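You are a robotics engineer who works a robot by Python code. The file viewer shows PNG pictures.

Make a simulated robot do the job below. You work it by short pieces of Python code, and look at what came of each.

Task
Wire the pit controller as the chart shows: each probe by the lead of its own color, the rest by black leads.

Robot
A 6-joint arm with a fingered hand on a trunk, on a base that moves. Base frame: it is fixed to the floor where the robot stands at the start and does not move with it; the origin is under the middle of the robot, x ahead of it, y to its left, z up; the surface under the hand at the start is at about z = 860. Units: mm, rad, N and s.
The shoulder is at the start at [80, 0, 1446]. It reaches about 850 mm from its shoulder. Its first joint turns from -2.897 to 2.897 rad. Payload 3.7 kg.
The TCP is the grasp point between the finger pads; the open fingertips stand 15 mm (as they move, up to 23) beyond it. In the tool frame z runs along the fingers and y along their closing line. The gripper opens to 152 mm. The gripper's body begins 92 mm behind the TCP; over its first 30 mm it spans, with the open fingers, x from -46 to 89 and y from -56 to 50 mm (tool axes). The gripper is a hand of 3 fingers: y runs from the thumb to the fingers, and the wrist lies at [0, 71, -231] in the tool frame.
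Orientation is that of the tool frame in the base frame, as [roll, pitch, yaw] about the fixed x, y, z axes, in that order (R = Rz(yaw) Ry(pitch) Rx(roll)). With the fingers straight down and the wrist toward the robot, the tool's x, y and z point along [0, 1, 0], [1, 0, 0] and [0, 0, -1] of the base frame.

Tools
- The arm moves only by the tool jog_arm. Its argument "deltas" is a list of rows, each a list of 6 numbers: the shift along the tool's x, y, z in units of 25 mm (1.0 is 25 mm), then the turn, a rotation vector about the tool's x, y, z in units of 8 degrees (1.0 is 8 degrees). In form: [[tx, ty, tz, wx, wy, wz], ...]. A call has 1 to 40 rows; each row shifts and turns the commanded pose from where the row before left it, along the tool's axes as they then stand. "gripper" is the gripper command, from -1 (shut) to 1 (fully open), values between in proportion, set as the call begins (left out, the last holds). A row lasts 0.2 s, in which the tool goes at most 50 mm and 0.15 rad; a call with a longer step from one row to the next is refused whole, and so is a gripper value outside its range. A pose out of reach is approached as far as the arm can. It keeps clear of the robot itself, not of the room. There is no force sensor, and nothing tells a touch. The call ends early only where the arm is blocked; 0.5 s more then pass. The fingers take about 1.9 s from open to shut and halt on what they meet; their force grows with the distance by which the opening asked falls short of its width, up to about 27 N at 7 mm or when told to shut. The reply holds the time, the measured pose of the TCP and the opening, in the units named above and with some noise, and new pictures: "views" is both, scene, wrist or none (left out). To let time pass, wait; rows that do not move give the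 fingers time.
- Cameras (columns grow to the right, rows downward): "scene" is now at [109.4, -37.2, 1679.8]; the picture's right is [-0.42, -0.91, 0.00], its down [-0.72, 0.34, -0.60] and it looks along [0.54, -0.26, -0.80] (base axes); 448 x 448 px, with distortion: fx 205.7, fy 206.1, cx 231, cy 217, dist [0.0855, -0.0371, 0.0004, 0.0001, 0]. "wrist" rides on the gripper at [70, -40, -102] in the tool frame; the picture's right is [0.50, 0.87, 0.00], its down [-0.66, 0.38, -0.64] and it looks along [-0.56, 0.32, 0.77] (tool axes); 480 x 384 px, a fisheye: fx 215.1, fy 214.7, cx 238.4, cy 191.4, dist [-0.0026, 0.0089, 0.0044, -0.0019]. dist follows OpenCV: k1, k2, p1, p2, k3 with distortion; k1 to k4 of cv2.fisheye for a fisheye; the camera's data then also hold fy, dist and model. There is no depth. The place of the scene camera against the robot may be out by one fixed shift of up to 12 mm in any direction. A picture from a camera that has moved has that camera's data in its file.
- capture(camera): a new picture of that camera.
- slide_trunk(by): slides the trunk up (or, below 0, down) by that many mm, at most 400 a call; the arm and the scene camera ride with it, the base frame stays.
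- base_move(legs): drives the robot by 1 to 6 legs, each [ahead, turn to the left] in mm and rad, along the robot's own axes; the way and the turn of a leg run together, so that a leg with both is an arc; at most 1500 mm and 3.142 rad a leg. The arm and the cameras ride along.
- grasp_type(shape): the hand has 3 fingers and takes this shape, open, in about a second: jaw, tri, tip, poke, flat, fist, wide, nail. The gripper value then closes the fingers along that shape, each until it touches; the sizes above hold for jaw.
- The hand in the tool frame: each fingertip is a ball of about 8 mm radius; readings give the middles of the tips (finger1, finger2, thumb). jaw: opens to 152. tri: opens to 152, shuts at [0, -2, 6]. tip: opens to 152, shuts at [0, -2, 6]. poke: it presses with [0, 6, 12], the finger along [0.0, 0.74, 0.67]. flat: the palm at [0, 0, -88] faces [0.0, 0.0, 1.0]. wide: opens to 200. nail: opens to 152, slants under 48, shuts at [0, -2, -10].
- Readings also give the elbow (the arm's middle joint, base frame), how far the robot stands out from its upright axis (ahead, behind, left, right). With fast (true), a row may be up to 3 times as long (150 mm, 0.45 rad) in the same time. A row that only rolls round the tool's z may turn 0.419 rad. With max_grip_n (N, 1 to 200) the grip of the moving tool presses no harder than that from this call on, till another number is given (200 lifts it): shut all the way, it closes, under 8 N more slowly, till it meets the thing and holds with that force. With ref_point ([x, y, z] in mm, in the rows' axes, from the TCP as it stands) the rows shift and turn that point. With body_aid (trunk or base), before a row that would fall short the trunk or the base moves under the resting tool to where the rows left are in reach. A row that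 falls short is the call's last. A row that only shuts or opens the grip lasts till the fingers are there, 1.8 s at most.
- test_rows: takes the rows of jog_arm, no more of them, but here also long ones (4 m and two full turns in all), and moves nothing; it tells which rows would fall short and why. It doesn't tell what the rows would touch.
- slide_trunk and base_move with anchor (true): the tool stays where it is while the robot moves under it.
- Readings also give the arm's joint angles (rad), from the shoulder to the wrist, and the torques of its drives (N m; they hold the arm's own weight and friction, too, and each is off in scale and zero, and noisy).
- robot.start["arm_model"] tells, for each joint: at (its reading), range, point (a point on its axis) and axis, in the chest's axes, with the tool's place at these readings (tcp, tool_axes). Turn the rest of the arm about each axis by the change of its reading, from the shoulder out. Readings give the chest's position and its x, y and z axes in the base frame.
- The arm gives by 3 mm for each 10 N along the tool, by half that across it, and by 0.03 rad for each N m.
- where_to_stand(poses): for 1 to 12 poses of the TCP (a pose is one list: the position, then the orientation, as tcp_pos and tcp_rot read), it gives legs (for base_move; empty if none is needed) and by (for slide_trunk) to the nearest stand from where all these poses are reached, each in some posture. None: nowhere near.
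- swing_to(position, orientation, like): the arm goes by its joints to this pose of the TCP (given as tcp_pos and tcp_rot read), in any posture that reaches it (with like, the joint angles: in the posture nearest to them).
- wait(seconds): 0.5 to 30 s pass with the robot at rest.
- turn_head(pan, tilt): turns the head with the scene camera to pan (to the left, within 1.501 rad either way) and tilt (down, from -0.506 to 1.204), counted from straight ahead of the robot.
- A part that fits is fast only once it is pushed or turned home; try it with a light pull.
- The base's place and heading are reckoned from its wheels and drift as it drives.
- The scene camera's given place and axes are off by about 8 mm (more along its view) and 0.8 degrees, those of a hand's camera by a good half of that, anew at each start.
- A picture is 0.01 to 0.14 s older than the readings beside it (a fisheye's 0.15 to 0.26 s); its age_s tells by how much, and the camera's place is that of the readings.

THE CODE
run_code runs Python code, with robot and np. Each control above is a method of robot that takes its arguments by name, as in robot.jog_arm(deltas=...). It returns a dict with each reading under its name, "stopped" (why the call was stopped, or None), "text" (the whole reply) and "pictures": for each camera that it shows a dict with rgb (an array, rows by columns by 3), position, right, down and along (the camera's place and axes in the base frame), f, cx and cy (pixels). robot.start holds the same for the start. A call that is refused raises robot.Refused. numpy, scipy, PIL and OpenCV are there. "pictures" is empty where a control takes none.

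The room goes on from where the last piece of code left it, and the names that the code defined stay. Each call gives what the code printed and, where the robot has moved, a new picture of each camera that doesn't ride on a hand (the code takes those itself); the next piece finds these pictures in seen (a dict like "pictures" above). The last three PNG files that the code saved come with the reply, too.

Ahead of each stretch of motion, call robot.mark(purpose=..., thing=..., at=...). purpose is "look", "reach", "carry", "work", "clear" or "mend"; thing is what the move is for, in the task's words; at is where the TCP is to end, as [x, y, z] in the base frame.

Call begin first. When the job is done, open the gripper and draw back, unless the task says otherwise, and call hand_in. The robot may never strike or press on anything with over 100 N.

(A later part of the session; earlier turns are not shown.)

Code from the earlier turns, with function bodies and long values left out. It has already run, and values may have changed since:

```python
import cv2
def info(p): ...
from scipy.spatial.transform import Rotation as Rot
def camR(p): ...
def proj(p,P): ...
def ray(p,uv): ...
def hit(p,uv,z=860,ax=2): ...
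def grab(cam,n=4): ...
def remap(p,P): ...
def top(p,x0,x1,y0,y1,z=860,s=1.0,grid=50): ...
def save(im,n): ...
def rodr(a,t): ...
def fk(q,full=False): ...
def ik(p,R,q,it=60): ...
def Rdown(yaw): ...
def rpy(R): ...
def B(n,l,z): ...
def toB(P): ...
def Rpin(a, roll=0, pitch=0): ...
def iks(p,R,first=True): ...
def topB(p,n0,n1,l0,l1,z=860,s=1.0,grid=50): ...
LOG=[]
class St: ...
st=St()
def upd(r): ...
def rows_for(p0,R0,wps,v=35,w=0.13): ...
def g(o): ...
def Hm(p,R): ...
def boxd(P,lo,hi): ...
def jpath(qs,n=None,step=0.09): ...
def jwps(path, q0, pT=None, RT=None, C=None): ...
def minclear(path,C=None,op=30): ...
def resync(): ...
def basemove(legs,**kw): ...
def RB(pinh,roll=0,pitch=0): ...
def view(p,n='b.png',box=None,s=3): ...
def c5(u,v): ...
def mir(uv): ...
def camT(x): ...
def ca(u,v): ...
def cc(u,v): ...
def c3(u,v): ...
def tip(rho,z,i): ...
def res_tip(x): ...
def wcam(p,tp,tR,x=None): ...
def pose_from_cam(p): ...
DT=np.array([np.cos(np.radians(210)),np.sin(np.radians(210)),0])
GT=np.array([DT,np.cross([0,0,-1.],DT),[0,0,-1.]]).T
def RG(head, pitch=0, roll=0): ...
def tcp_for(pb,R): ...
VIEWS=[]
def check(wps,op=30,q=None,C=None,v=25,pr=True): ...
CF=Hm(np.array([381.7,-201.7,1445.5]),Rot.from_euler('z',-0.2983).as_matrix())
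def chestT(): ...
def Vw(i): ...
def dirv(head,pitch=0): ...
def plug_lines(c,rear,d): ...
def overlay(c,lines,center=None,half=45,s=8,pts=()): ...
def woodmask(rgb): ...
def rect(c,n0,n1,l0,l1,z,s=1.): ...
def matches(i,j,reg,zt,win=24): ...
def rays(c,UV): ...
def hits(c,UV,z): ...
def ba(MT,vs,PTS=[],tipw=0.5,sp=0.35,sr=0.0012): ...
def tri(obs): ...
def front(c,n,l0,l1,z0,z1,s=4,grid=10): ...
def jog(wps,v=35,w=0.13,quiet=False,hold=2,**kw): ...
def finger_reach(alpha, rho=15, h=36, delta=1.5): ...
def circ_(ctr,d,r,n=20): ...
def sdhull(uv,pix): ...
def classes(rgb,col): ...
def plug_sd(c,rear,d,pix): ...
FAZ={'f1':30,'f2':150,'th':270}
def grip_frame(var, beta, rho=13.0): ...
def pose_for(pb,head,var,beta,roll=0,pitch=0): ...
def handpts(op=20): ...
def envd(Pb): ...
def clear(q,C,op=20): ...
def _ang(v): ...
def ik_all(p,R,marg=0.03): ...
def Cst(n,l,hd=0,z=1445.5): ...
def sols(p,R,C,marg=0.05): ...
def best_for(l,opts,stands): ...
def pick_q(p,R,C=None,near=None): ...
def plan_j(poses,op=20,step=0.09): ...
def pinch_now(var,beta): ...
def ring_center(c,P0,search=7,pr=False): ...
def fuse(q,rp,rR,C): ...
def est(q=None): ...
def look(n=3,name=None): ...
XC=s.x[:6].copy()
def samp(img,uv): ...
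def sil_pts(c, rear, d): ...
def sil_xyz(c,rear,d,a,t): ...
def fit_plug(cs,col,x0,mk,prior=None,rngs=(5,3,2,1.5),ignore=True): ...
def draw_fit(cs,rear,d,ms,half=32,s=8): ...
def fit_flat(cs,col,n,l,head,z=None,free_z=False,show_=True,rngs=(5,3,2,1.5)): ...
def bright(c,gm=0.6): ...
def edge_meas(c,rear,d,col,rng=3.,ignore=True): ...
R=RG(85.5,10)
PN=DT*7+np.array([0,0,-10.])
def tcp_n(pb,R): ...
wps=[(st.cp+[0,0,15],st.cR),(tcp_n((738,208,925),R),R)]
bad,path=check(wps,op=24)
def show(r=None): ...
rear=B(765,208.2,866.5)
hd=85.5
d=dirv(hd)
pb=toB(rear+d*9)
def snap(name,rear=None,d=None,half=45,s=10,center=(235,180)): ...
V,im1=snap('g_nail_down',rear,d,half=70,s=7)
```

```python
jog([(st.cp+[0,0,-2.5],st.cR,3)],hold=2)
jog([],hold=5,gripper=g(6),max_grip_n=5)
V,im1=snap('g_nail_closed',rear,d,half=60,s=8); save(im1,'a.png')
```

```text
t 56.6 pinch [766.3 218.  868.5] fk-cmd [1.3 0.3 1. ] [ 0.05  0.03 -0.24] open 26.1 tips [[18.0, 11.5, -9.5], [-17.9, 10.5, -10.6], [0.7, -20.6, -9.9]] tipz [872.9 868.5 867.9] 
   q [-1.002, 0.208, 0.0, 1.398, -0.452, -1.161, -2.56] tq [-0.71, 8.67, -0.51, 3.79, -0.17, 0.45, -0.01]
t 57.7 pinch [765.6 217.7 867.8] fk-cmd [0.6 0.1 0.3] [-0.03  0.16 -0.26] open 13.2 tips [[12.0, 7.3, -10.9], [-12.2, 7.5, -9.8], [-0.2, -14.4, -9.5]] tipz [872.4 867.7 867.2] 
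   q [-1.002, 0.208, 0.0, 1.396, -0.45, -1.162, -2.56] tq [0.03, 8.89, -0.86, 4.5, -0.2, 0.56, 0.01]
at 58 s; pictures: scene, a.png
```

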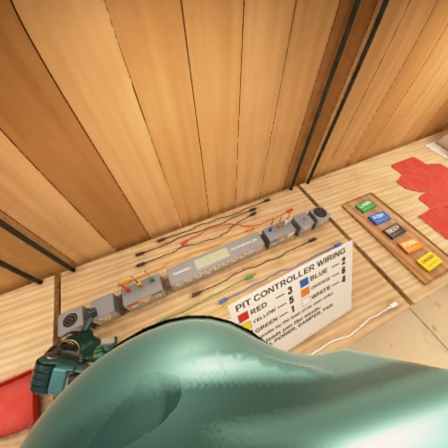

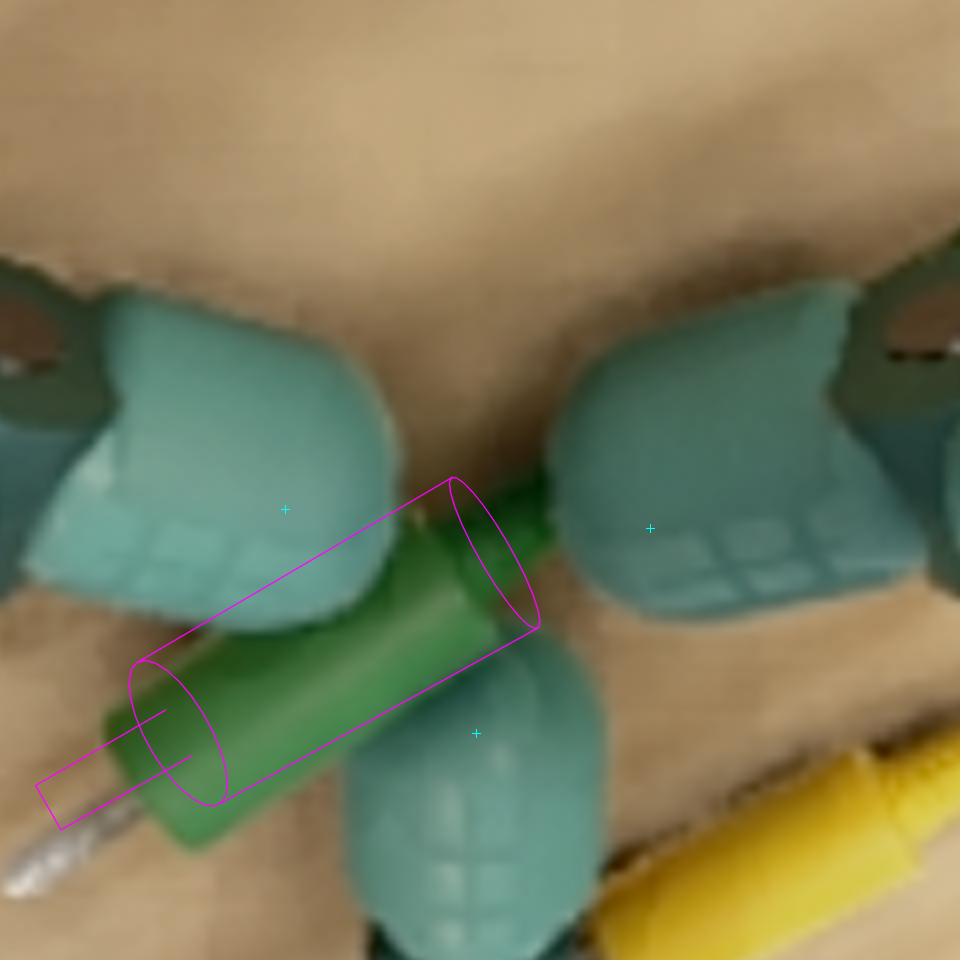

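```python
robot.mark(purpose='carry',thing='green lead',at=list(st.cp+[0,0,24]))
jog([(st.cp+[0,0,24.0],st.cR,8)],hold=3)
V,im1=snap('g_nail_lift',rear+[0,0,24],d,half=70,s=7); save(im1,'a.png')
```

```text
t 59.0 pinch [765.3 217.1 890.9] fk-cmd [ 0.3 -0.6 -0.5] [-0.04  0.14 -0.32] open 12.2 tips [[12.1, 6.6, -10.4], [-12.2, 7.5, -9.8], [-0.2, -14.4, -9.5]] tipz [895.  890.8 890.4] 
   q [-1.002, 0.202, 0.0, 1.492, -0.436, -1.243, -2.601] tq [-0.36, 10.26, -0.93, 4.71, -0.35, 0.51, -0.12]
at 59 s; pictures: scene, a.png
```

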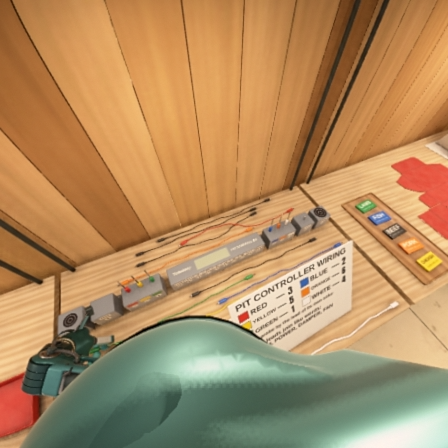

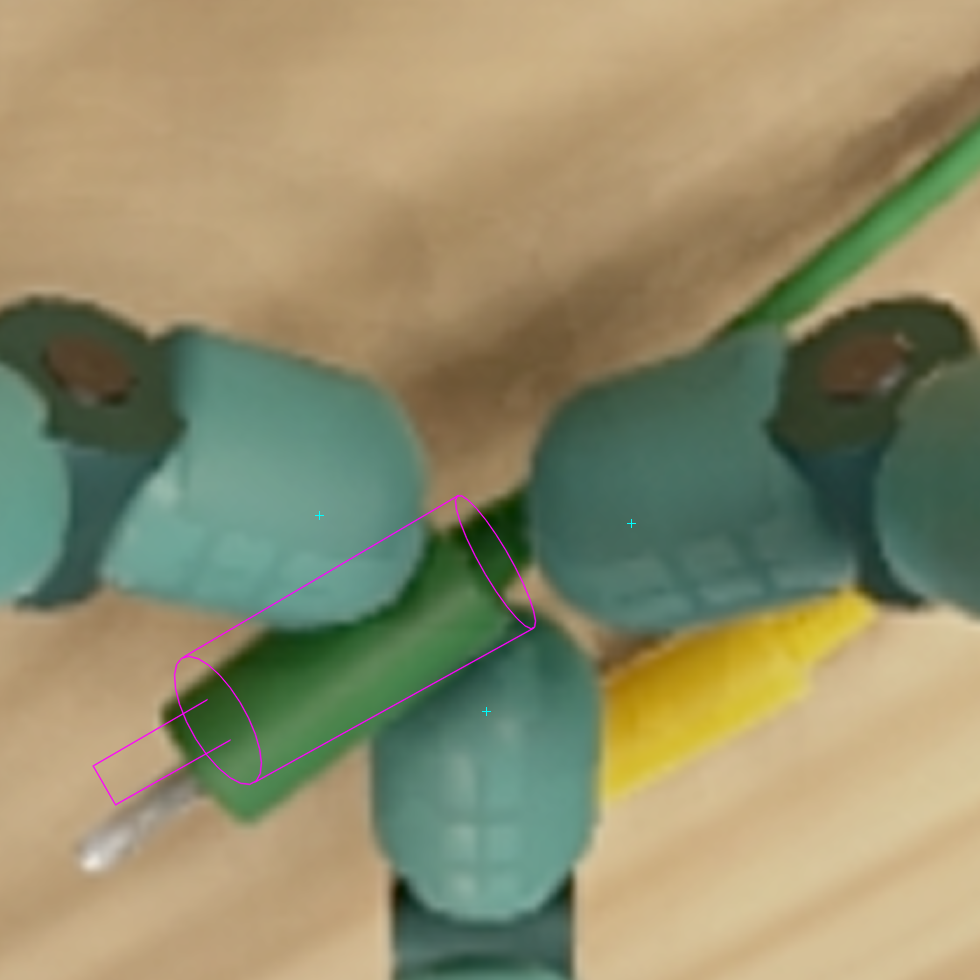

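```python
def toolcam(V): 
    c=camT(XC); o=dict(V); 
    for k in('position','right','down','along'): o[k]=c[k]
    return o
PN0=np.array([0,0,-10.])
def mk_hand(x):
    # x: rear fwd, left, up (grasp axes, from the hand axis at ball height), yaw, pitch (deg)
    y,p=np.radians(x[3]),np.radians(x[4]); return PN0+GT@x[:3],GT@np.array([np.cos(y)*np.cos(p),np.sin(y)*np.cos(p),np.sin(p)])
def fit_hand(V,col,x0=(1,0,-1,0,18),prior=(5,0.4,5,2,20),show_=True,rngs=(5,3,2,1.5)):
    c=toolcam(V); x,sd,ms,e=fit_plug([c],col,np.array(x0,float),mk_hand,prior=prior,rngs=rngs); rear,d=mk_hand(x)
    print('in hand',x.round(1),'sd',sd.round(2),'med %.2f'%e,len(ms[0][0]),'tip',((rear+d*41-PN0)@GT).round(1))
    if show_: save(draw_fit([c],rear,d,ms,half=48,s=8),'fit.png')
    return x
xh=fit_hand(V,'green'); xh2=fit_hand(V,'green',prior=(5,3,5,10,20),show_=False)
```

```text
in hand [ 0.8 -0.1 -3.6  0.6 23.8] sd [0.44 0.44 0.58 1.31 1.96] med 0.10 18 tip [38.3  0.3 12.9]
in hand [-1.1 -2.6 -1.2  3.9 20.8] sd [0.54 0.79 0.99 2.06 3.05] med 0.13 21 tip [37.2  0.  13.4]
at 59 s; pictures: fit.png
```

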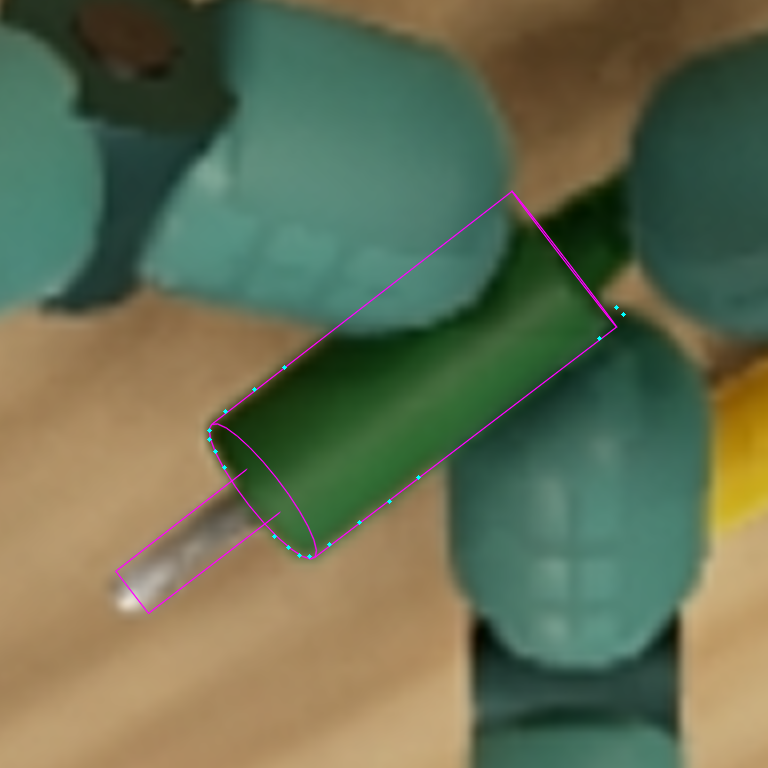

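```python
r=upd(robot.wait(seconds=2.5)); show()
V=look(3,'g_nail_hold'); xh=fit_hand(V,'green',x0=(0.8,0,-3.6,0,24))
```

```text
t 61.5 pinch [765.3 217.1 890.9] fk-cmd [ 0.3 -0.6 -0.6] [-0.04  0.14 -0.32] open 12.2 tips [[12.1, 6.6, -10.4], [-12.2, 7.5, -9.8], [-0.2, -14.4, -9.5]] tipz [894.9 890.8 890.3] 
   q [-1.002, 0.202, 0.0, 1.492, -0.436, -1.243, -2.601] tq [-0.3, 9.25, -0.67, 5.08, -0.34, 0.51, -0.05]
in hand [ 0.8 -0.1 -3.7  0.6 23.9] sd [0.41 0.41 0.54 1.29 1.93] med 0.08 18 tip [38.3  0.3 13. ]
at 62 s; pictures: scene, fit.png
```

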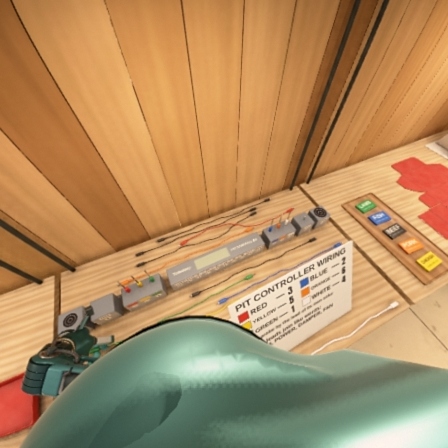

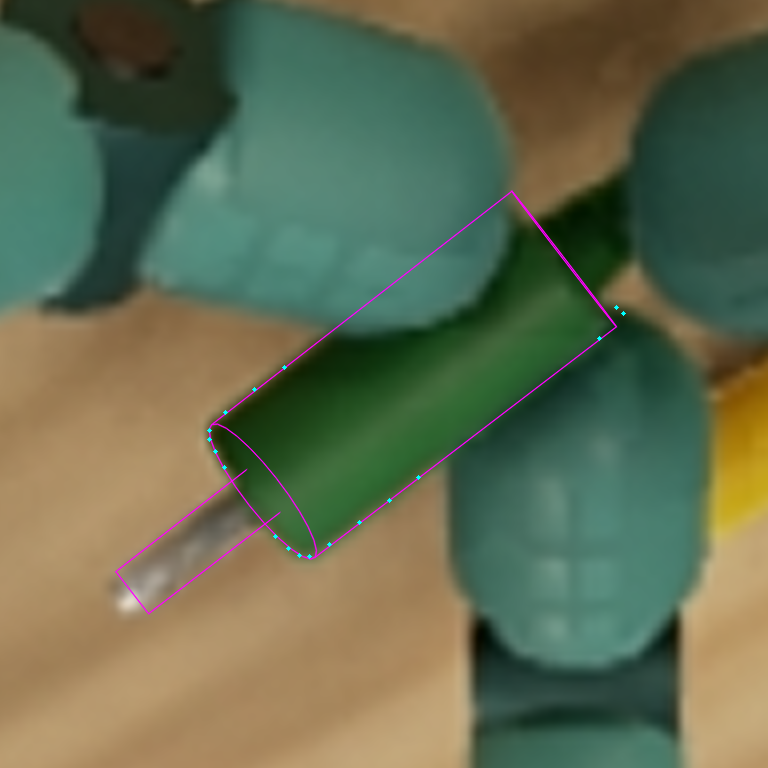

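```python
nm={v.get('name'):i for i,v in enumerate(VIEWS)}
ims=[]
for k in('g_pen_down','g_pen_closed2','g_pen_lift2'):
    v=VIEWS[nm[k]]; im=(255*(v['rgb'][145:200,205:262]/255.)**0.55).astype(np.uint8); ims.append(cv2.resize(im,None,fx=9,fy=9,interpolation=cv2.INTER_LANCZOS4))
save(np.hstack(ims),'a.png')
for l in LOG[-22:]:
    t=np.array(l['fingertips']); print(l['clock'],l['shape'],l['opening'],np.hypot(t[:,0],t[:,1]).round(1),t[:,2],np.degrees(np.arctan2(t[:,1],t[:,0])).round())
```

```text
25.8 tip 11.1 [ 8.  12.  11.3] [3.3 4.6 4.3] [ 32. 151. -90.]
26.5 tip 11.1 [ 8.5 10.5 11.3] [4.2 4.2 4.3] [ 27. 150. -90.]
27.7 tip 23.4 [20.  20.5 20. ] [6.2 6.4 6.3] [ 29. 151. -89.]
29.5 tip 24.2 [20.  19.4 19. ] [6.2 6.4 5.7] [ 29. 150. -90.]
30.2 tip 21.9 [20.  19.9 19.4] [6.2 7.2 6.5] [ 29. 150. -91.]
31.5 tip 12.2 [10.8 12.5 13.6] [3.6 5.6 6.2] [ 33. 148. -90.]
32.9 tip 12.3 [12.9 13.9 13.6] [6.4 5.8 6.2] [ 31. 150. -90.]
35.8 tip 25.1 [20.6 20.8 20.5] [6.  6.5 5.6] [ 30. 152. -91.]
38.2 tip 24.5 [20.3 20.8 18.3] [6.6 6.5 5.2] [ 31. 152. -90.]
39.8 tip 14.8 [12.3  1.7 11. ] [ 3.8 -0.5  3.8] [ 27. 149. -88.]
41.8 tip 7.4 [10.7 11.9 11.2] [6.4 5.4 6. ] [ 29. 148. -86.]
43.5 tip 23.1 [20.3 20.  19.1] [6.  5.4 5.4] [ 30. 150. -90.]
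45.2 tip 13.4 [13.1  9.  12.9] [5.6 2.9 5.7] [ 32. 148. -91.]
46.6 tip 11.9 [12.5 13.9 13.3] [5.7 5.9 5.9] [ 36. 149. -91.]
49.4 tip 58.7 [37.2 38.2 37.4] [6.2 6.2 6.8] [ 31. 151. -90.]
50.3 nail 145.1 [83.2 83.2 84.3] [6.9 6.5 7.6] [ 30. 149. -90.]
53.4 nail 24.8 [20.5 20.7 20.6] [ -9.7 -10.3  -9.9] [ 28. 150. -88.]
55.5 nail 24.9 [20.5 20.7 20.6] [ -9.7 -10.3  -9.9] [ 28. 150. -88.]
56.6 nail 26.1 [21.4 20.8 20.6] [ -9.5 -10.6  -9.9] [ 33. 150. -88.]
57.7 nail 13.2 [14.  14.3 14.4] [-10.9  -9.8  -9.5] [ 31. 148. -91.]
59.0 nail 12.2 [13.8 14.3 14.4] [-10.4  -9.8  -9.5] [ 29. 148. -91.]
61.5 nail 12.2 [13.8 14.3 14.4] [-10.4  -9.8  -9.5] [ 29. 148. -91.]
at 62 s; pictures: a.png
```

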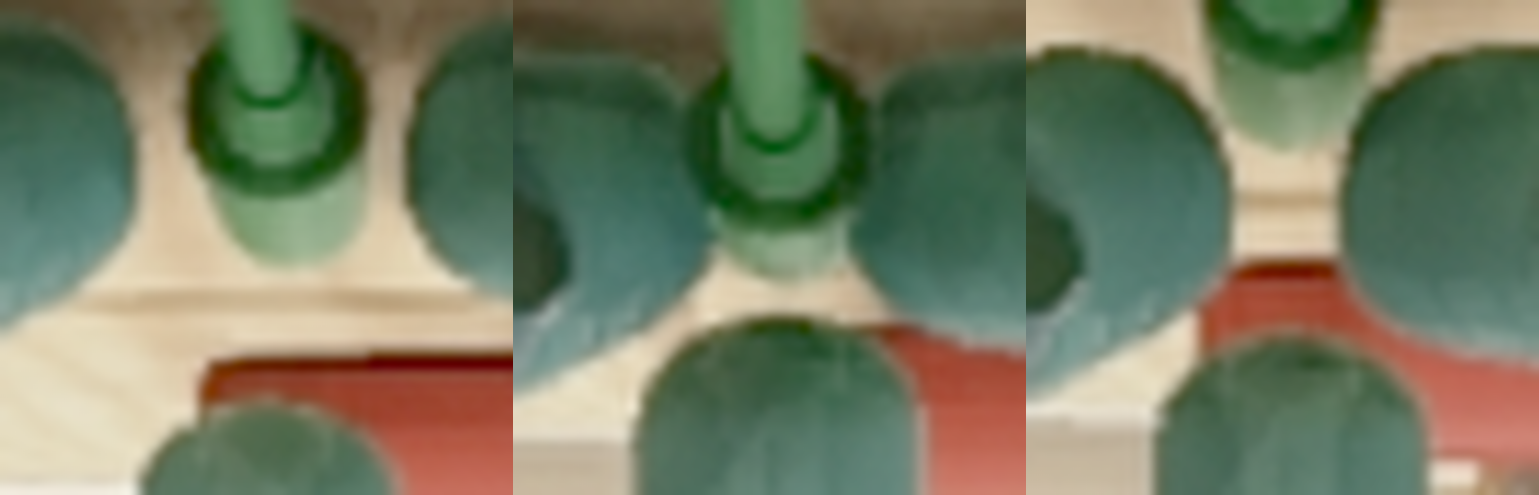

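```python
robot.mark(purpose='carry',thing='green lead',at=list(st.cp))
jog([],hold=6,gripper=g(3),max_grip_n=12)
V=look(3,'g_nail_12'); xh=fit_hand(V,'green',x0=(0.8,0,-3.6,0,24),rngs=(8,5,3,2,1.5))
```

```text
t 62.9 pinch [765.3 217.1 890.9] fk-cmd [ 0.3 -0.6 -0.6] [-0.04  0.14 -0.32] open 12.0 tips [[12.1, 6.6, -10.4], [-12.2, 7.5, -9.8], [-0.1, -13.5, -11.0]] tipz [894.9 890.8 891.9] 
   q [-1.002, 0.202, 0.0, 1.492, -0.436, -1.243, -2.601] tq [-0.1, 9.38, -0.93, 4.96, -0.34, 0.51, -0.04]
in hand [ 1.2 -0.1 -3.4 -0.2 27.2] sd [0.5  0.43 0.69 1.34 2.34] med 0.08 20 tip [37.7 -0.2 15.4]
at 63 s; pictures: scene, fit.png
```

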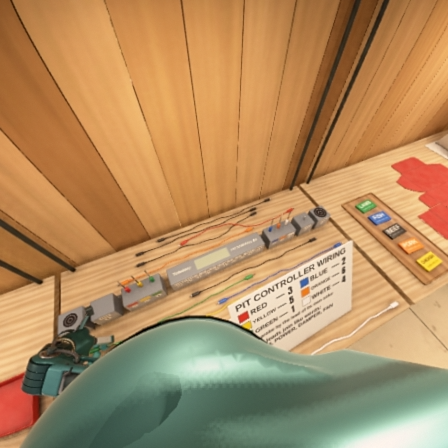

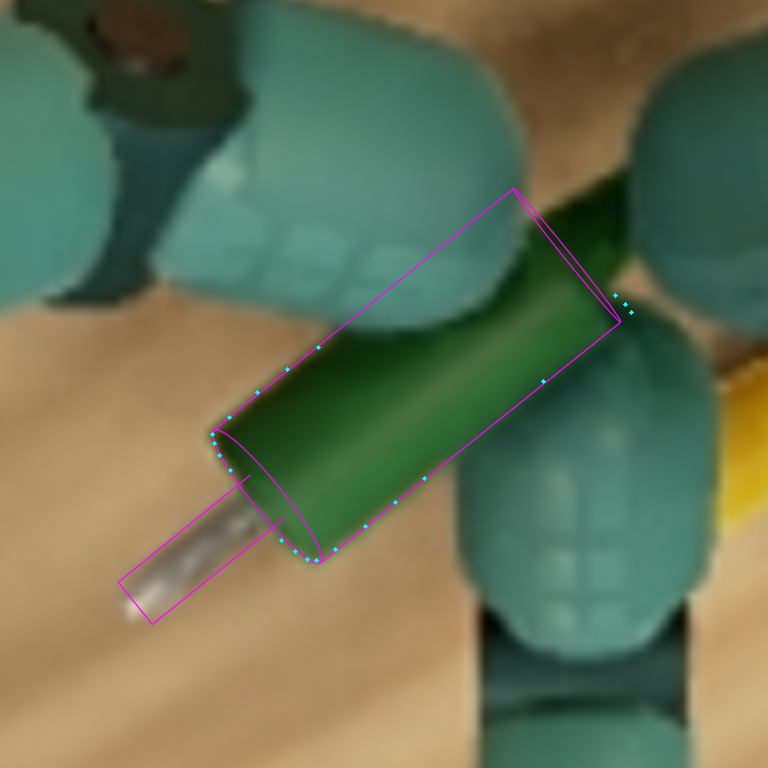

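```python
wps=[(st.cp+B(0,-40,110),st.cR)]; check(wps,op=30)
robot.mark(purpose='carry',thing='green lead',at=list(wps[0][0]))
jog(wps,v=25,hold=4,max_grip_n=4)
V=look(3,'g_nail_high'); view(V,s=2); xh=fit_hand(V,'green',x0=(1.2,0,-3.4,0,27),rngs=(8,5,3,2,1.5))
```

```text
ik err 0.0000 margins [1.87 1.32 0.6  2.44 0.39 0.17] maxstep 0.1 qend [-0.94  0.17  0.    1.96 -0.38 -1.62 -2.84] {'table': 31, 'wall': 256, 'boxes': 20, 'probeL': 63, 'probeR': 515, 'chart': 126}
t 64.8 pinch [ 765.4  176.7 1001.2] fk-cmd [ 0.5 -0.9 -0.3] [ 0.    0.12 -0.33] open 12.1 tips [[12.1, 6.6, -10.4], [-12.2, 7.5, -9.8], [0.1, -14.5, -9.1]] tipz [1005.2 1001.  1000.2] 
   q [-0.935, 0.175, 0.0, 1.96, -0.38, -1.623, -2.834] tq [-0.47, 9.54, -0.88, 4.45, -0.32, 0.53, -0.08]
in hand [ 1.2 -0.1 -3.8  0.4 24.8] sd [0.41 0.42 0.54 1.38 2.14] med 0.07 21 tip [38.4  0.2 13.4]
at 65 s; pictures: scene, b.png, fit.png
```

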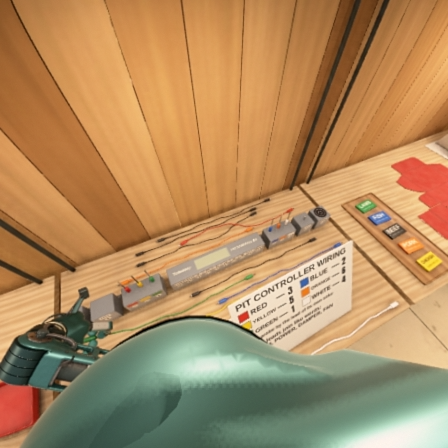

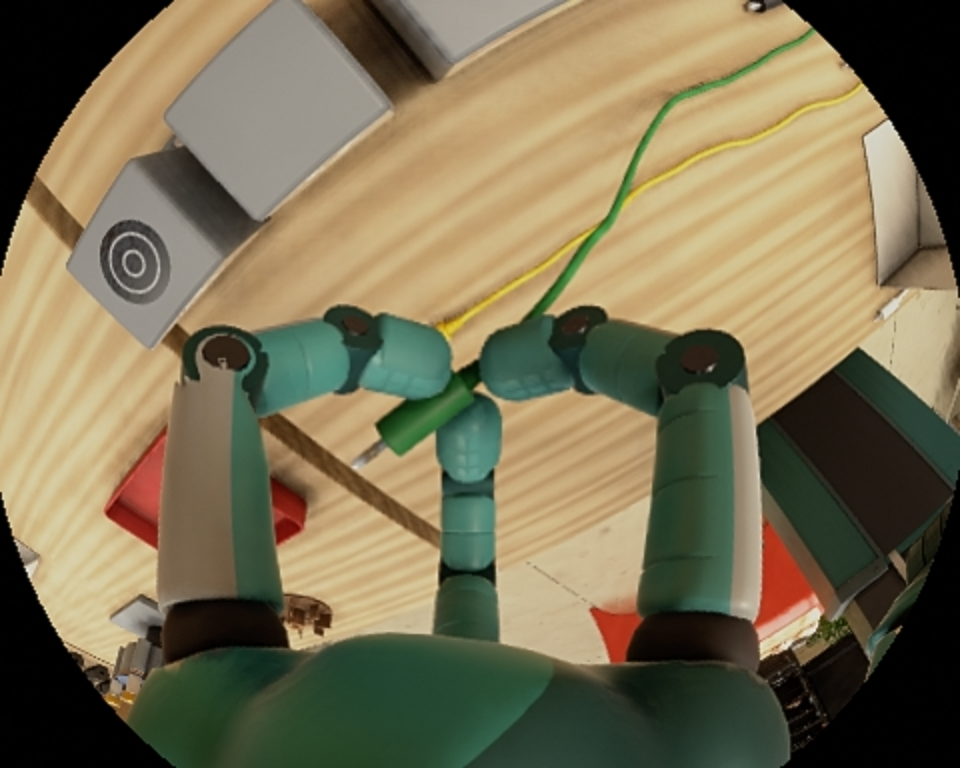

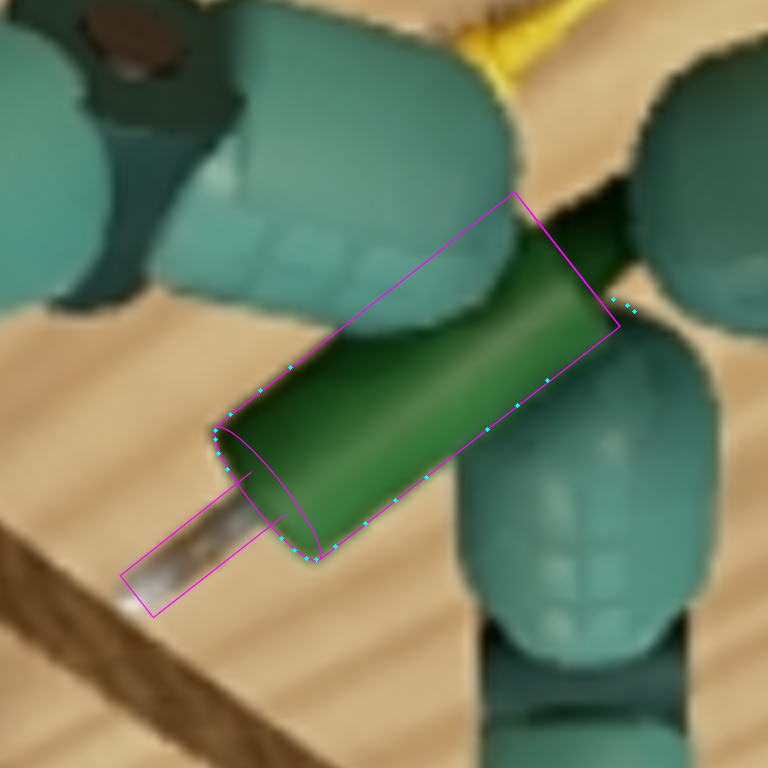

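```python
R=RG(92,12)
wps=[(tcp_n((752,285,900),R),R,25),(tcp_n((750,290,869),R),R,10)]
bad,path=check(wps,op=30)
VAR,BETA='f2',34
def grip_frame(var,beta,rho=14.,z0=-10.):
    az=np.radians(FAZ[var]); r3=np.array([np.cos(az),np.sin(az),0]); z=np.array([0,0,1.]); b=np.radians(beta)
    d=np.cos(b)*r3+np.sin(b)*z; up=np.sin(b)*r3-np.cos(b)*z
    return -r3*rho/2+z0*z,np.array([d,np.cross(up,d),up]).T
def handpts(op=20):
    P=[(70,-40,-104,20),(50,-28,-118,10),(0,0,-115,48),(0,0,-140,46),(0,15,-165,42),(0,45,-200,42),(0,71,-231,48)]
    rho=op/2+8
    for az in(30,150,270):
        c,s_=np.cos(np.radians(az)),np.sin(np.radians(az))
        for r_,z_,w in((rho,-10,8),(rho+12,-13.5,8.5),(rho+24,-17,9),(rho*0.85+37,-30,9),(rho*0.7+50,-43,11),(rho*0.35+47,-66,11),(42,-88,14)): P.append((r_*c,r_*s_,z_,w))
    return np.array(P,float)
p,Rr=pose_for((750,290,871),92,VAR,BETA); q=pick_q(p,Rr); print(q.round(2),clear(q,CF,24))
if bad<1e-3:
    robot.mark(purpose='mend',thing='green lead',at=list(wps[-1][0]))
    jog(wps,hold=1)
    jog([],hold=2,gripper=g(26))
    P1=pose_for((750,280,905),92,VAR,BETA); wps=[(st.cp+[0,0,22],st.cR,12),P1]; bad,path=check(wps,op=26)
```

```text
ik err 0.0001 margins [1.73 1.34 0.7  2.38 0.45 0.2 ] maxstep 0.14 qend [-1.13  0.39  0.    1.12 -0.49 -1.11 -2.52] {'table': -14, 'wall': 258, 'boxes': 26, 'probeL': 79, 'probeR': 520, 'chart': 133}
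[-1.    0.14  0.    1.43 -0.42 -1.1  -1.38] {'table': 1, 'wall': 290, 'boxes': 22, 'probeL': 132, 'probeR': 516, 'chart': 124}
t 67.2 pinch [751.1 289.4 869.6] fk-cmd [ 1.  -0.6  0.6] [ 0.03  0.31 -0.53] open 12.1 tips [[12.1, 6.6, -10.4], [-12.2, 7.5, -9.8], [0.1, -14.5, -9.1]] tipz [874.3 869.5 868.6] 
   q [-1.124, 0.398, 0.0, 1.115, -0.482, -1.114, -2.517] tq [-0.35, 11.73, -0.58, 4.88, -0.37, 0.46, -0.06]
t 68.6 pinch [750.9 289.  869.4] fk-cmd [ 0.8 -1.   0.4] [ 0.03  0.31 -0.53] open 25.7 tips [[17.8, 10.3, -10.7], [-17.5, 10.7, -10.6], [-0.6, -22.0, -10.4]] tipz [875.8 869.5 868.8] 
   q [-1.124, 0.396, 0.0, 1.117, -0.482, -1.114, -2.517] tq [-0.29, 11.87, -0.6, 4.7, -0.4, 0.43, -0.1]
ik err 0.0001 margins [1.73 1.26 0.96 2.4  0.77 0.44] maxstep 0.1 qend [-0.99  0.11  0.    1.6  -0.38 -1.22 -1.46] {'table': 24, 'wall': 267, 'boxes': 10, 'probeL': 107, 'probeR': 511, 'chart': 117}
at 69 s; pictures: scene
```

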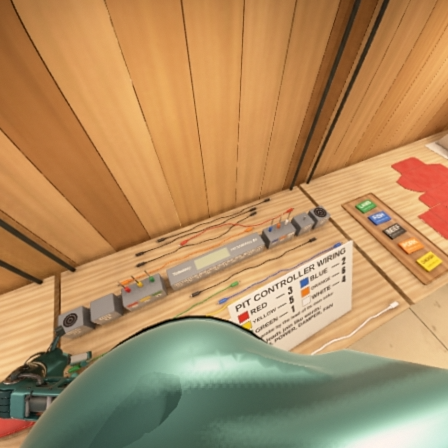

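```python
def show(r=None):
    r=r or st.r; ep,eR=est(); pn,G=grip_frame(VAR,BETA); tw=toB(ep+st.tips@eR.T); t=st.tips
    print('t',r['clock'],'pinch',toB(ep+eR@pn).round(1),'fk-cmd',toB(ep-st.cp).round(1),toB(np.degrees(Rot.from_matrix(eR@st.cR.T).as_rotvec())).round(2),'open',r['opening'],'rho',np.hypot(t[:,0],t[:,1]).round(1),'z',t[:,2],'tipz',tw[:,2].round(1),'\n   q',r['joint angles'],'tq',r['joint torques'])
robot.mark(purpose='reach',thing='green lead',at=list(P1[0]))
jog(wps,v=30,w=0.14,hold=3)
V=look(3,'g_np_pre'); x=fit_flat(V,'green',750,283,92,rngs=(8,5,3,2,1.5)); view(V,s=2)
```

```text
t 71.8 pinch [751.2 280.  905.5] fk-cmd [1.3 0.  0.6] [ 0.38  0.1  -0.32] open 26.1 rho [20.6 20.5 22. ] z [-10.7 -10.6 -10.4] tipz [904.3 921.6 903.9] 
   q [-0.981, 0.106, 0.0, 1.604, -0.382, -1.218, -1.452] tq [0.36, 8.61, -0.88, 5.22, -0.15, 0.54, -0.03]
plug green rear n,l,head,z [751.7 280.6  90.  866.5] sd [0.1  0.27 0.37 0.01] med 0.14 [34]
at 72 s; pictures: scene, fit.png, b.png
```

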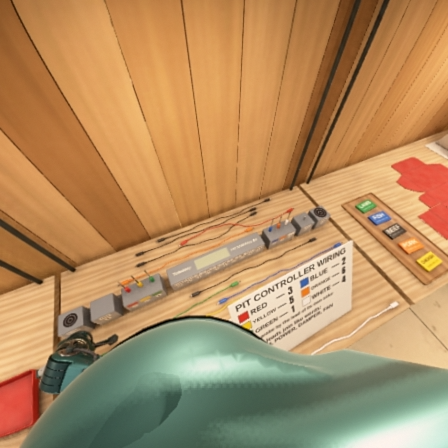

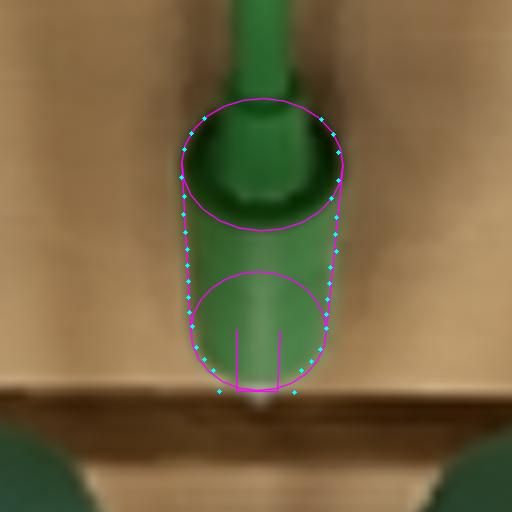

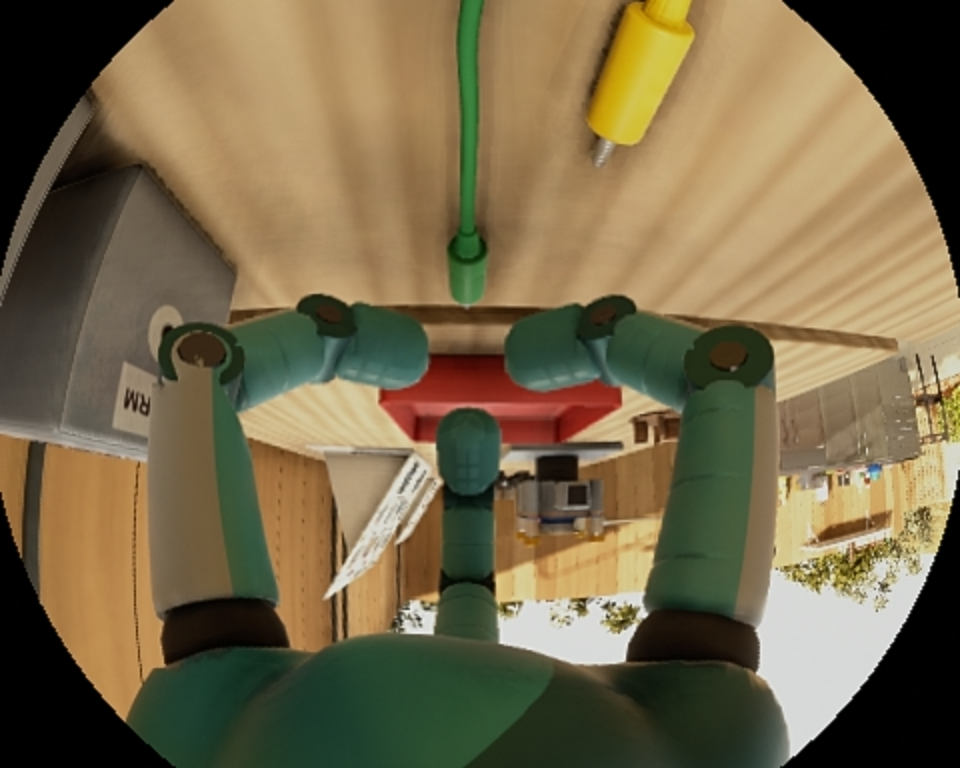

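```python
def sync(k=1.0):
    ep,eR=est(); st.cp=st.cp+k*(ep-st.cp); st.cR=Rot.from_rotvec(k*Rot.from_matrix(eR@st.cR.T).as_rotvec()).as_matrix()@st.cR
sync()
rear=B(x[0],x[1],x[3]); hd=x[2]; d=dirv(hd); pb=toB(rear+d*7)
robot.mark(purpose='reach',thing='green lead',at=list(pose_for((pb[0],pb[1],870),hd,VAR,BETA)[0]))
jog([pose_for((pb[0],pb[1],882),hd,VAR,BETA)+(12,),pose_for((pb[0],pb[1],869.5),hd,VAR,BETA)+(4,)],hold=3)
V,im1=snap('g_np_down',rear,d,half=75,s=7,center=(235,175)); save(im1,'a.png')
```

```text
t 74.1 pinch [752.  287.8 871.7] fk-cmd [0.2 0.2 2.1] [-0.3   0.01  0.29] open 26.0 rho [20.6 20.5 20.9] z [-10.7 -10.6  -9.6] tipz [870.5 887.5 869.7] 
   q [-1.005, 0.14, 0.0, 1.436, -0.433, -1.122, -1.351] tq [-0.19, 6.82, -0.43, 3.51, -0.31, 0.21, -0.14]
at 74 s; pictures: scene, a.png
```

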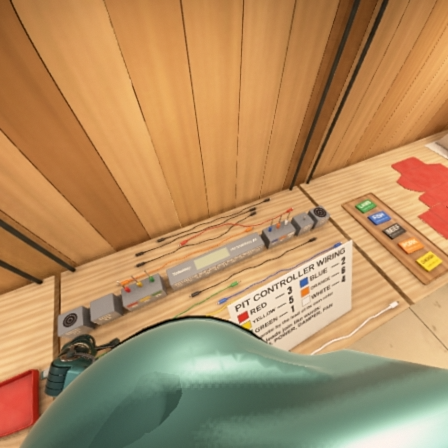

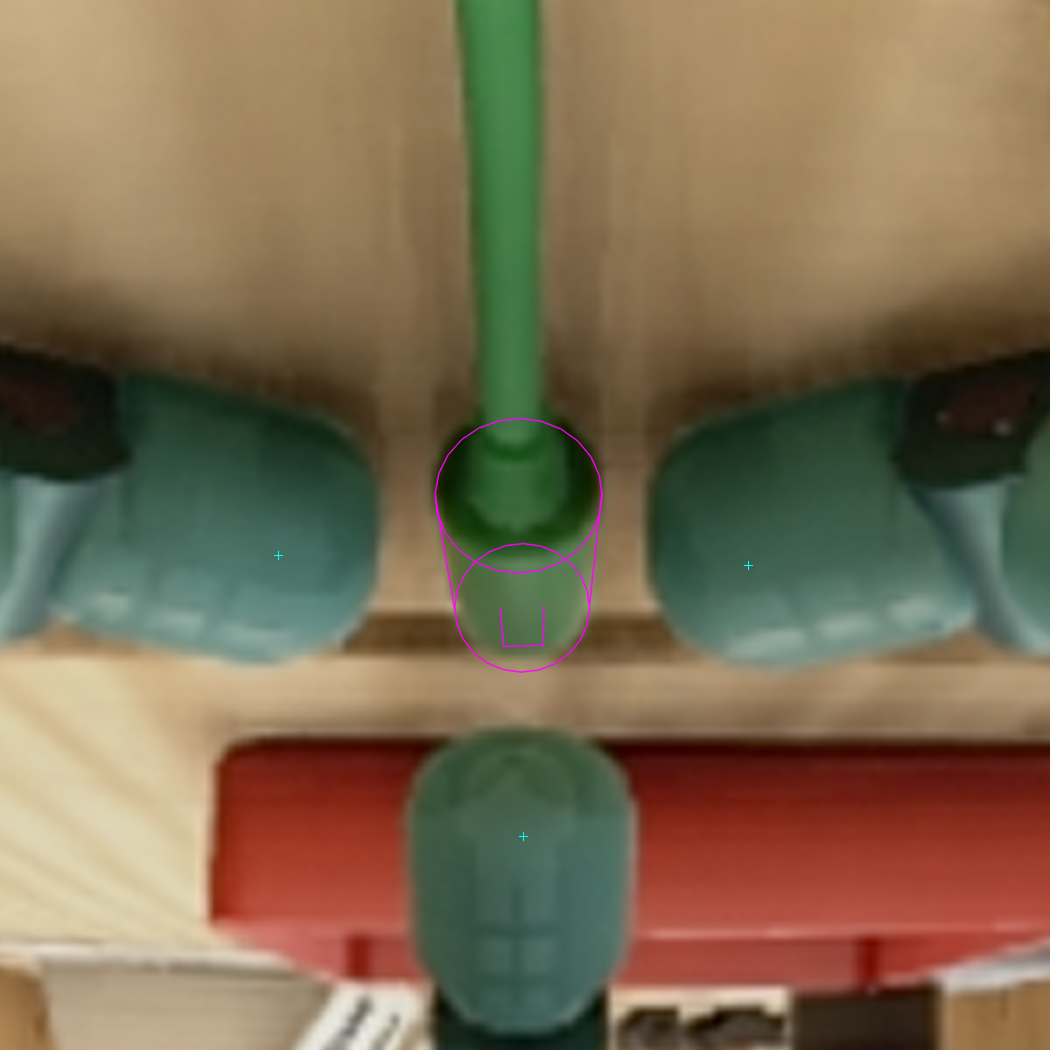

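```python
jog([(st.cp+[0,0,-1.0],st.cR,2)],hold=5,gripper=g(3),max_grip_n=5)
V,im1=snap('g_np_closed',rear,d,half=45,s=9,center=(235,182))
robot.mark(purpose='carry',thing='green lead',at=list(st.cp+[0,0,24]))
jog([(st.cp+[0,0,24.0],st.cR,8)],hold=3)
V,im2=snap('g_np_lift',rear+[0,0,22],d,half=45,s=9,center=(235,182)); save(np.hstack([im1,im2]),'a.png')
```

```text
t 75.5 pinch [751.3 287.3 870.3] fk-cmd [-0.4 -0.3  1.7] [-0.36  0.28  0.26] open 11.3 rho [16.2  9.4 14. ] z [ -9.8 -11.8  -9.9] tipz [869.6 880.8 870.1] 
   q [-1.004, 0.14, 0.0, 1.431, -0.429, -1.121, -1.351] tq [-0.13, 7.42, -0.76, 3.19, -0.44, 0.46, -0.04]
t 76.8 pinch [750.8 287.6 892.1] fk-cmd [-1.   0.  -0.5] [-0.29 -0.03  0.32] open 9.7 rho [16.2 11.  14. ] z [ -9.8 -11.1  -9.9] tipz [891.3 902.9 891.9] 
   q [-1.007, 0.131, 0.0, 1.525, -0.419, -1.194, -1.386] tq [-0.31, 8.71, -0.41, 4.82, -0.16, 0.72, 0.03]
at 77 s; pictures: scene, a.png
```

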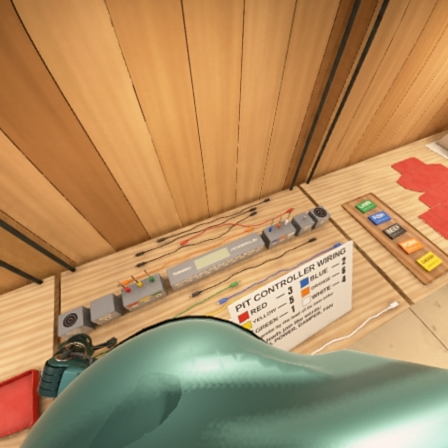

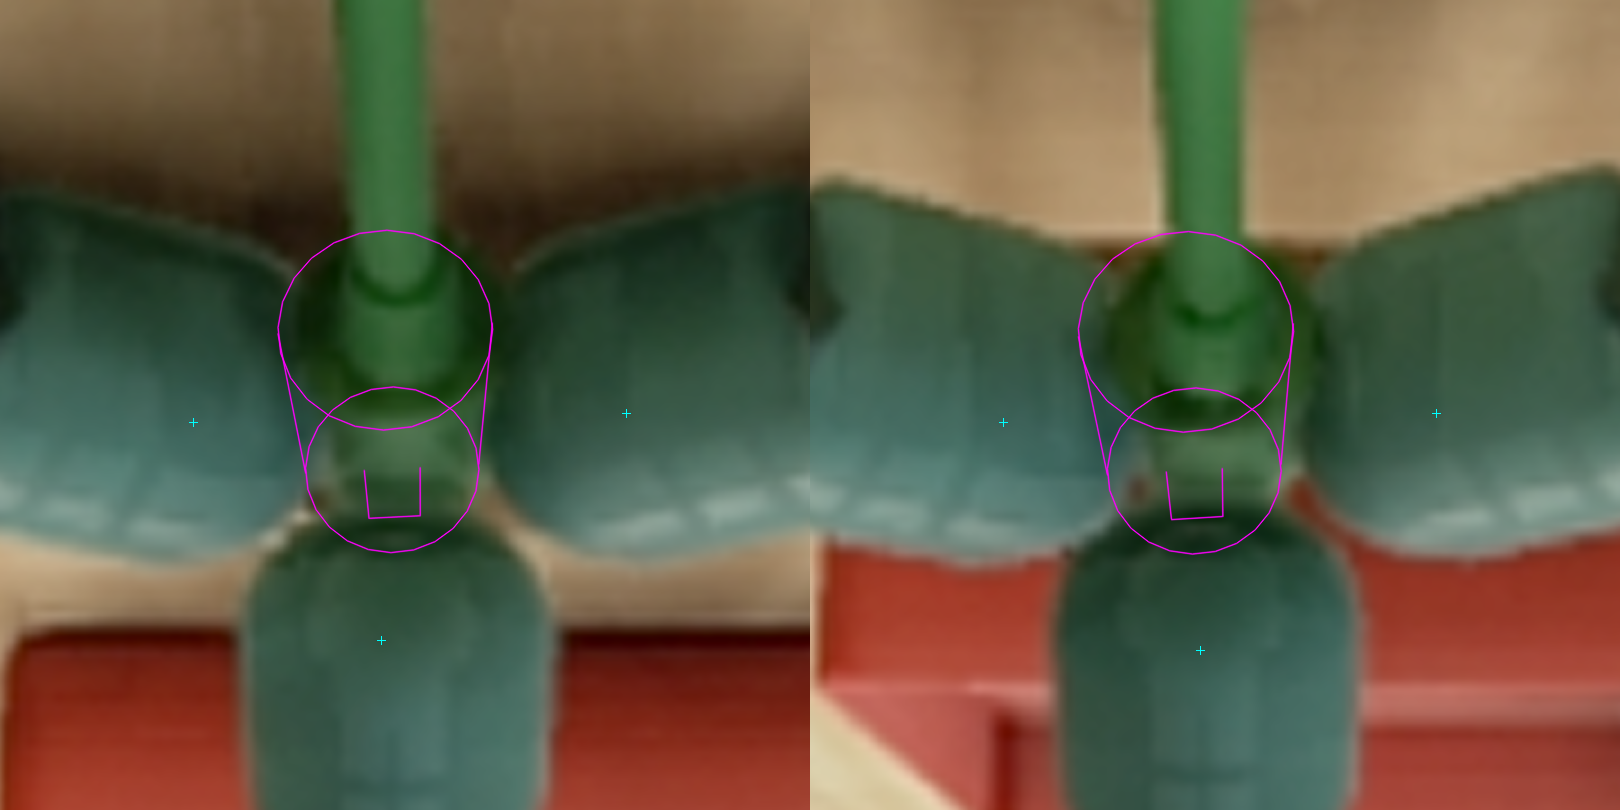

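```python
jog([],hold=5,gripper=-1,max_grip_n=8)
V,im1=snap('g_np_shut',rear+[0,0,22],d,half=45,s=9,center=(235,182))
def raw(V,center=(235,182),half=45,s=9,gm=0.6):
    x0,y0=center[0]-half,center[1]-half; return cv2.resize((255*(V['rgb'][y0:y0+2*half,x0:x0+2*half]/255.)**gm).astype(np.uint8),None,fx=s,fy=s,interpolation=cv2.INTER_CUBIC)
save(np.hstack([raw(VIEWS[-2]),raw(VIEWS[-1])]),'a.png')
```

```text
t 78.3 pinch [750.8 287.6 892. ] fk-cmd [-1.   0.  -0.5] [-0.2  -0.    0.27] open 10.1 rho [15.2  8.2 13. ] z [-10.4 -11.  -10.2] tipz [892.  901.3 892.4] 
   q [-1.007, 0.131, 0.0, 1.525, -0.419, -1.194, -1.386] tq [-0.34, 9.01, -0.36, 4.69, -0.19, 0.66, -0.01]
at 78 s; pictures: scene, a.png
```

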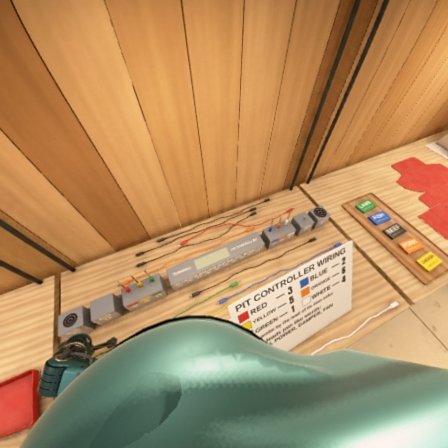

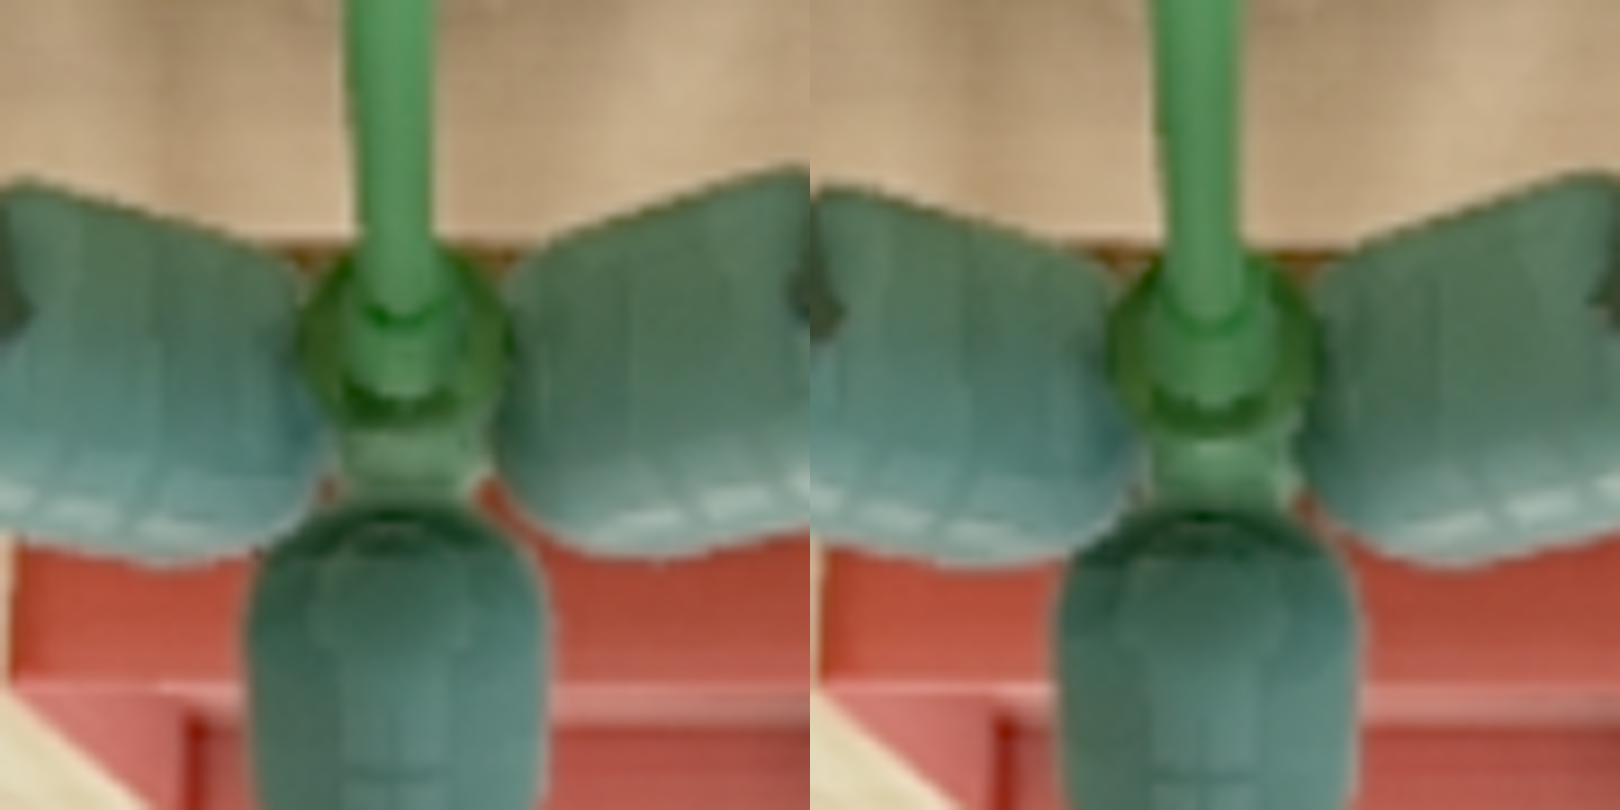

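```python
jog([],hold=6,gripper=-1,max_grip_n=22)
V=look(4,'g_np_22')
save(np.hstack([raw(VIEWS[-2]),raw(VIEWS[-1])]),'a.png')
```

```text
t 80.0 pinch [750.8 287.6 892. ] fk-cmd [-1.   0.  -0.5] [-0.2  -0.    0.27] open 7.9 rho [14.9  4.8 13. ] z [-10.6 -15.8 -10.2] tipz [892.1 903.4 892.4] 
   q [-1.007, 0.131, 0.0, 1.525, -0.419, -1.194, -1.386] tq [-0.22, 8.98, -0.65, 5.29, -0.23, 0.65, -0.04]
at 80 s; pictures: scene, a.png
```

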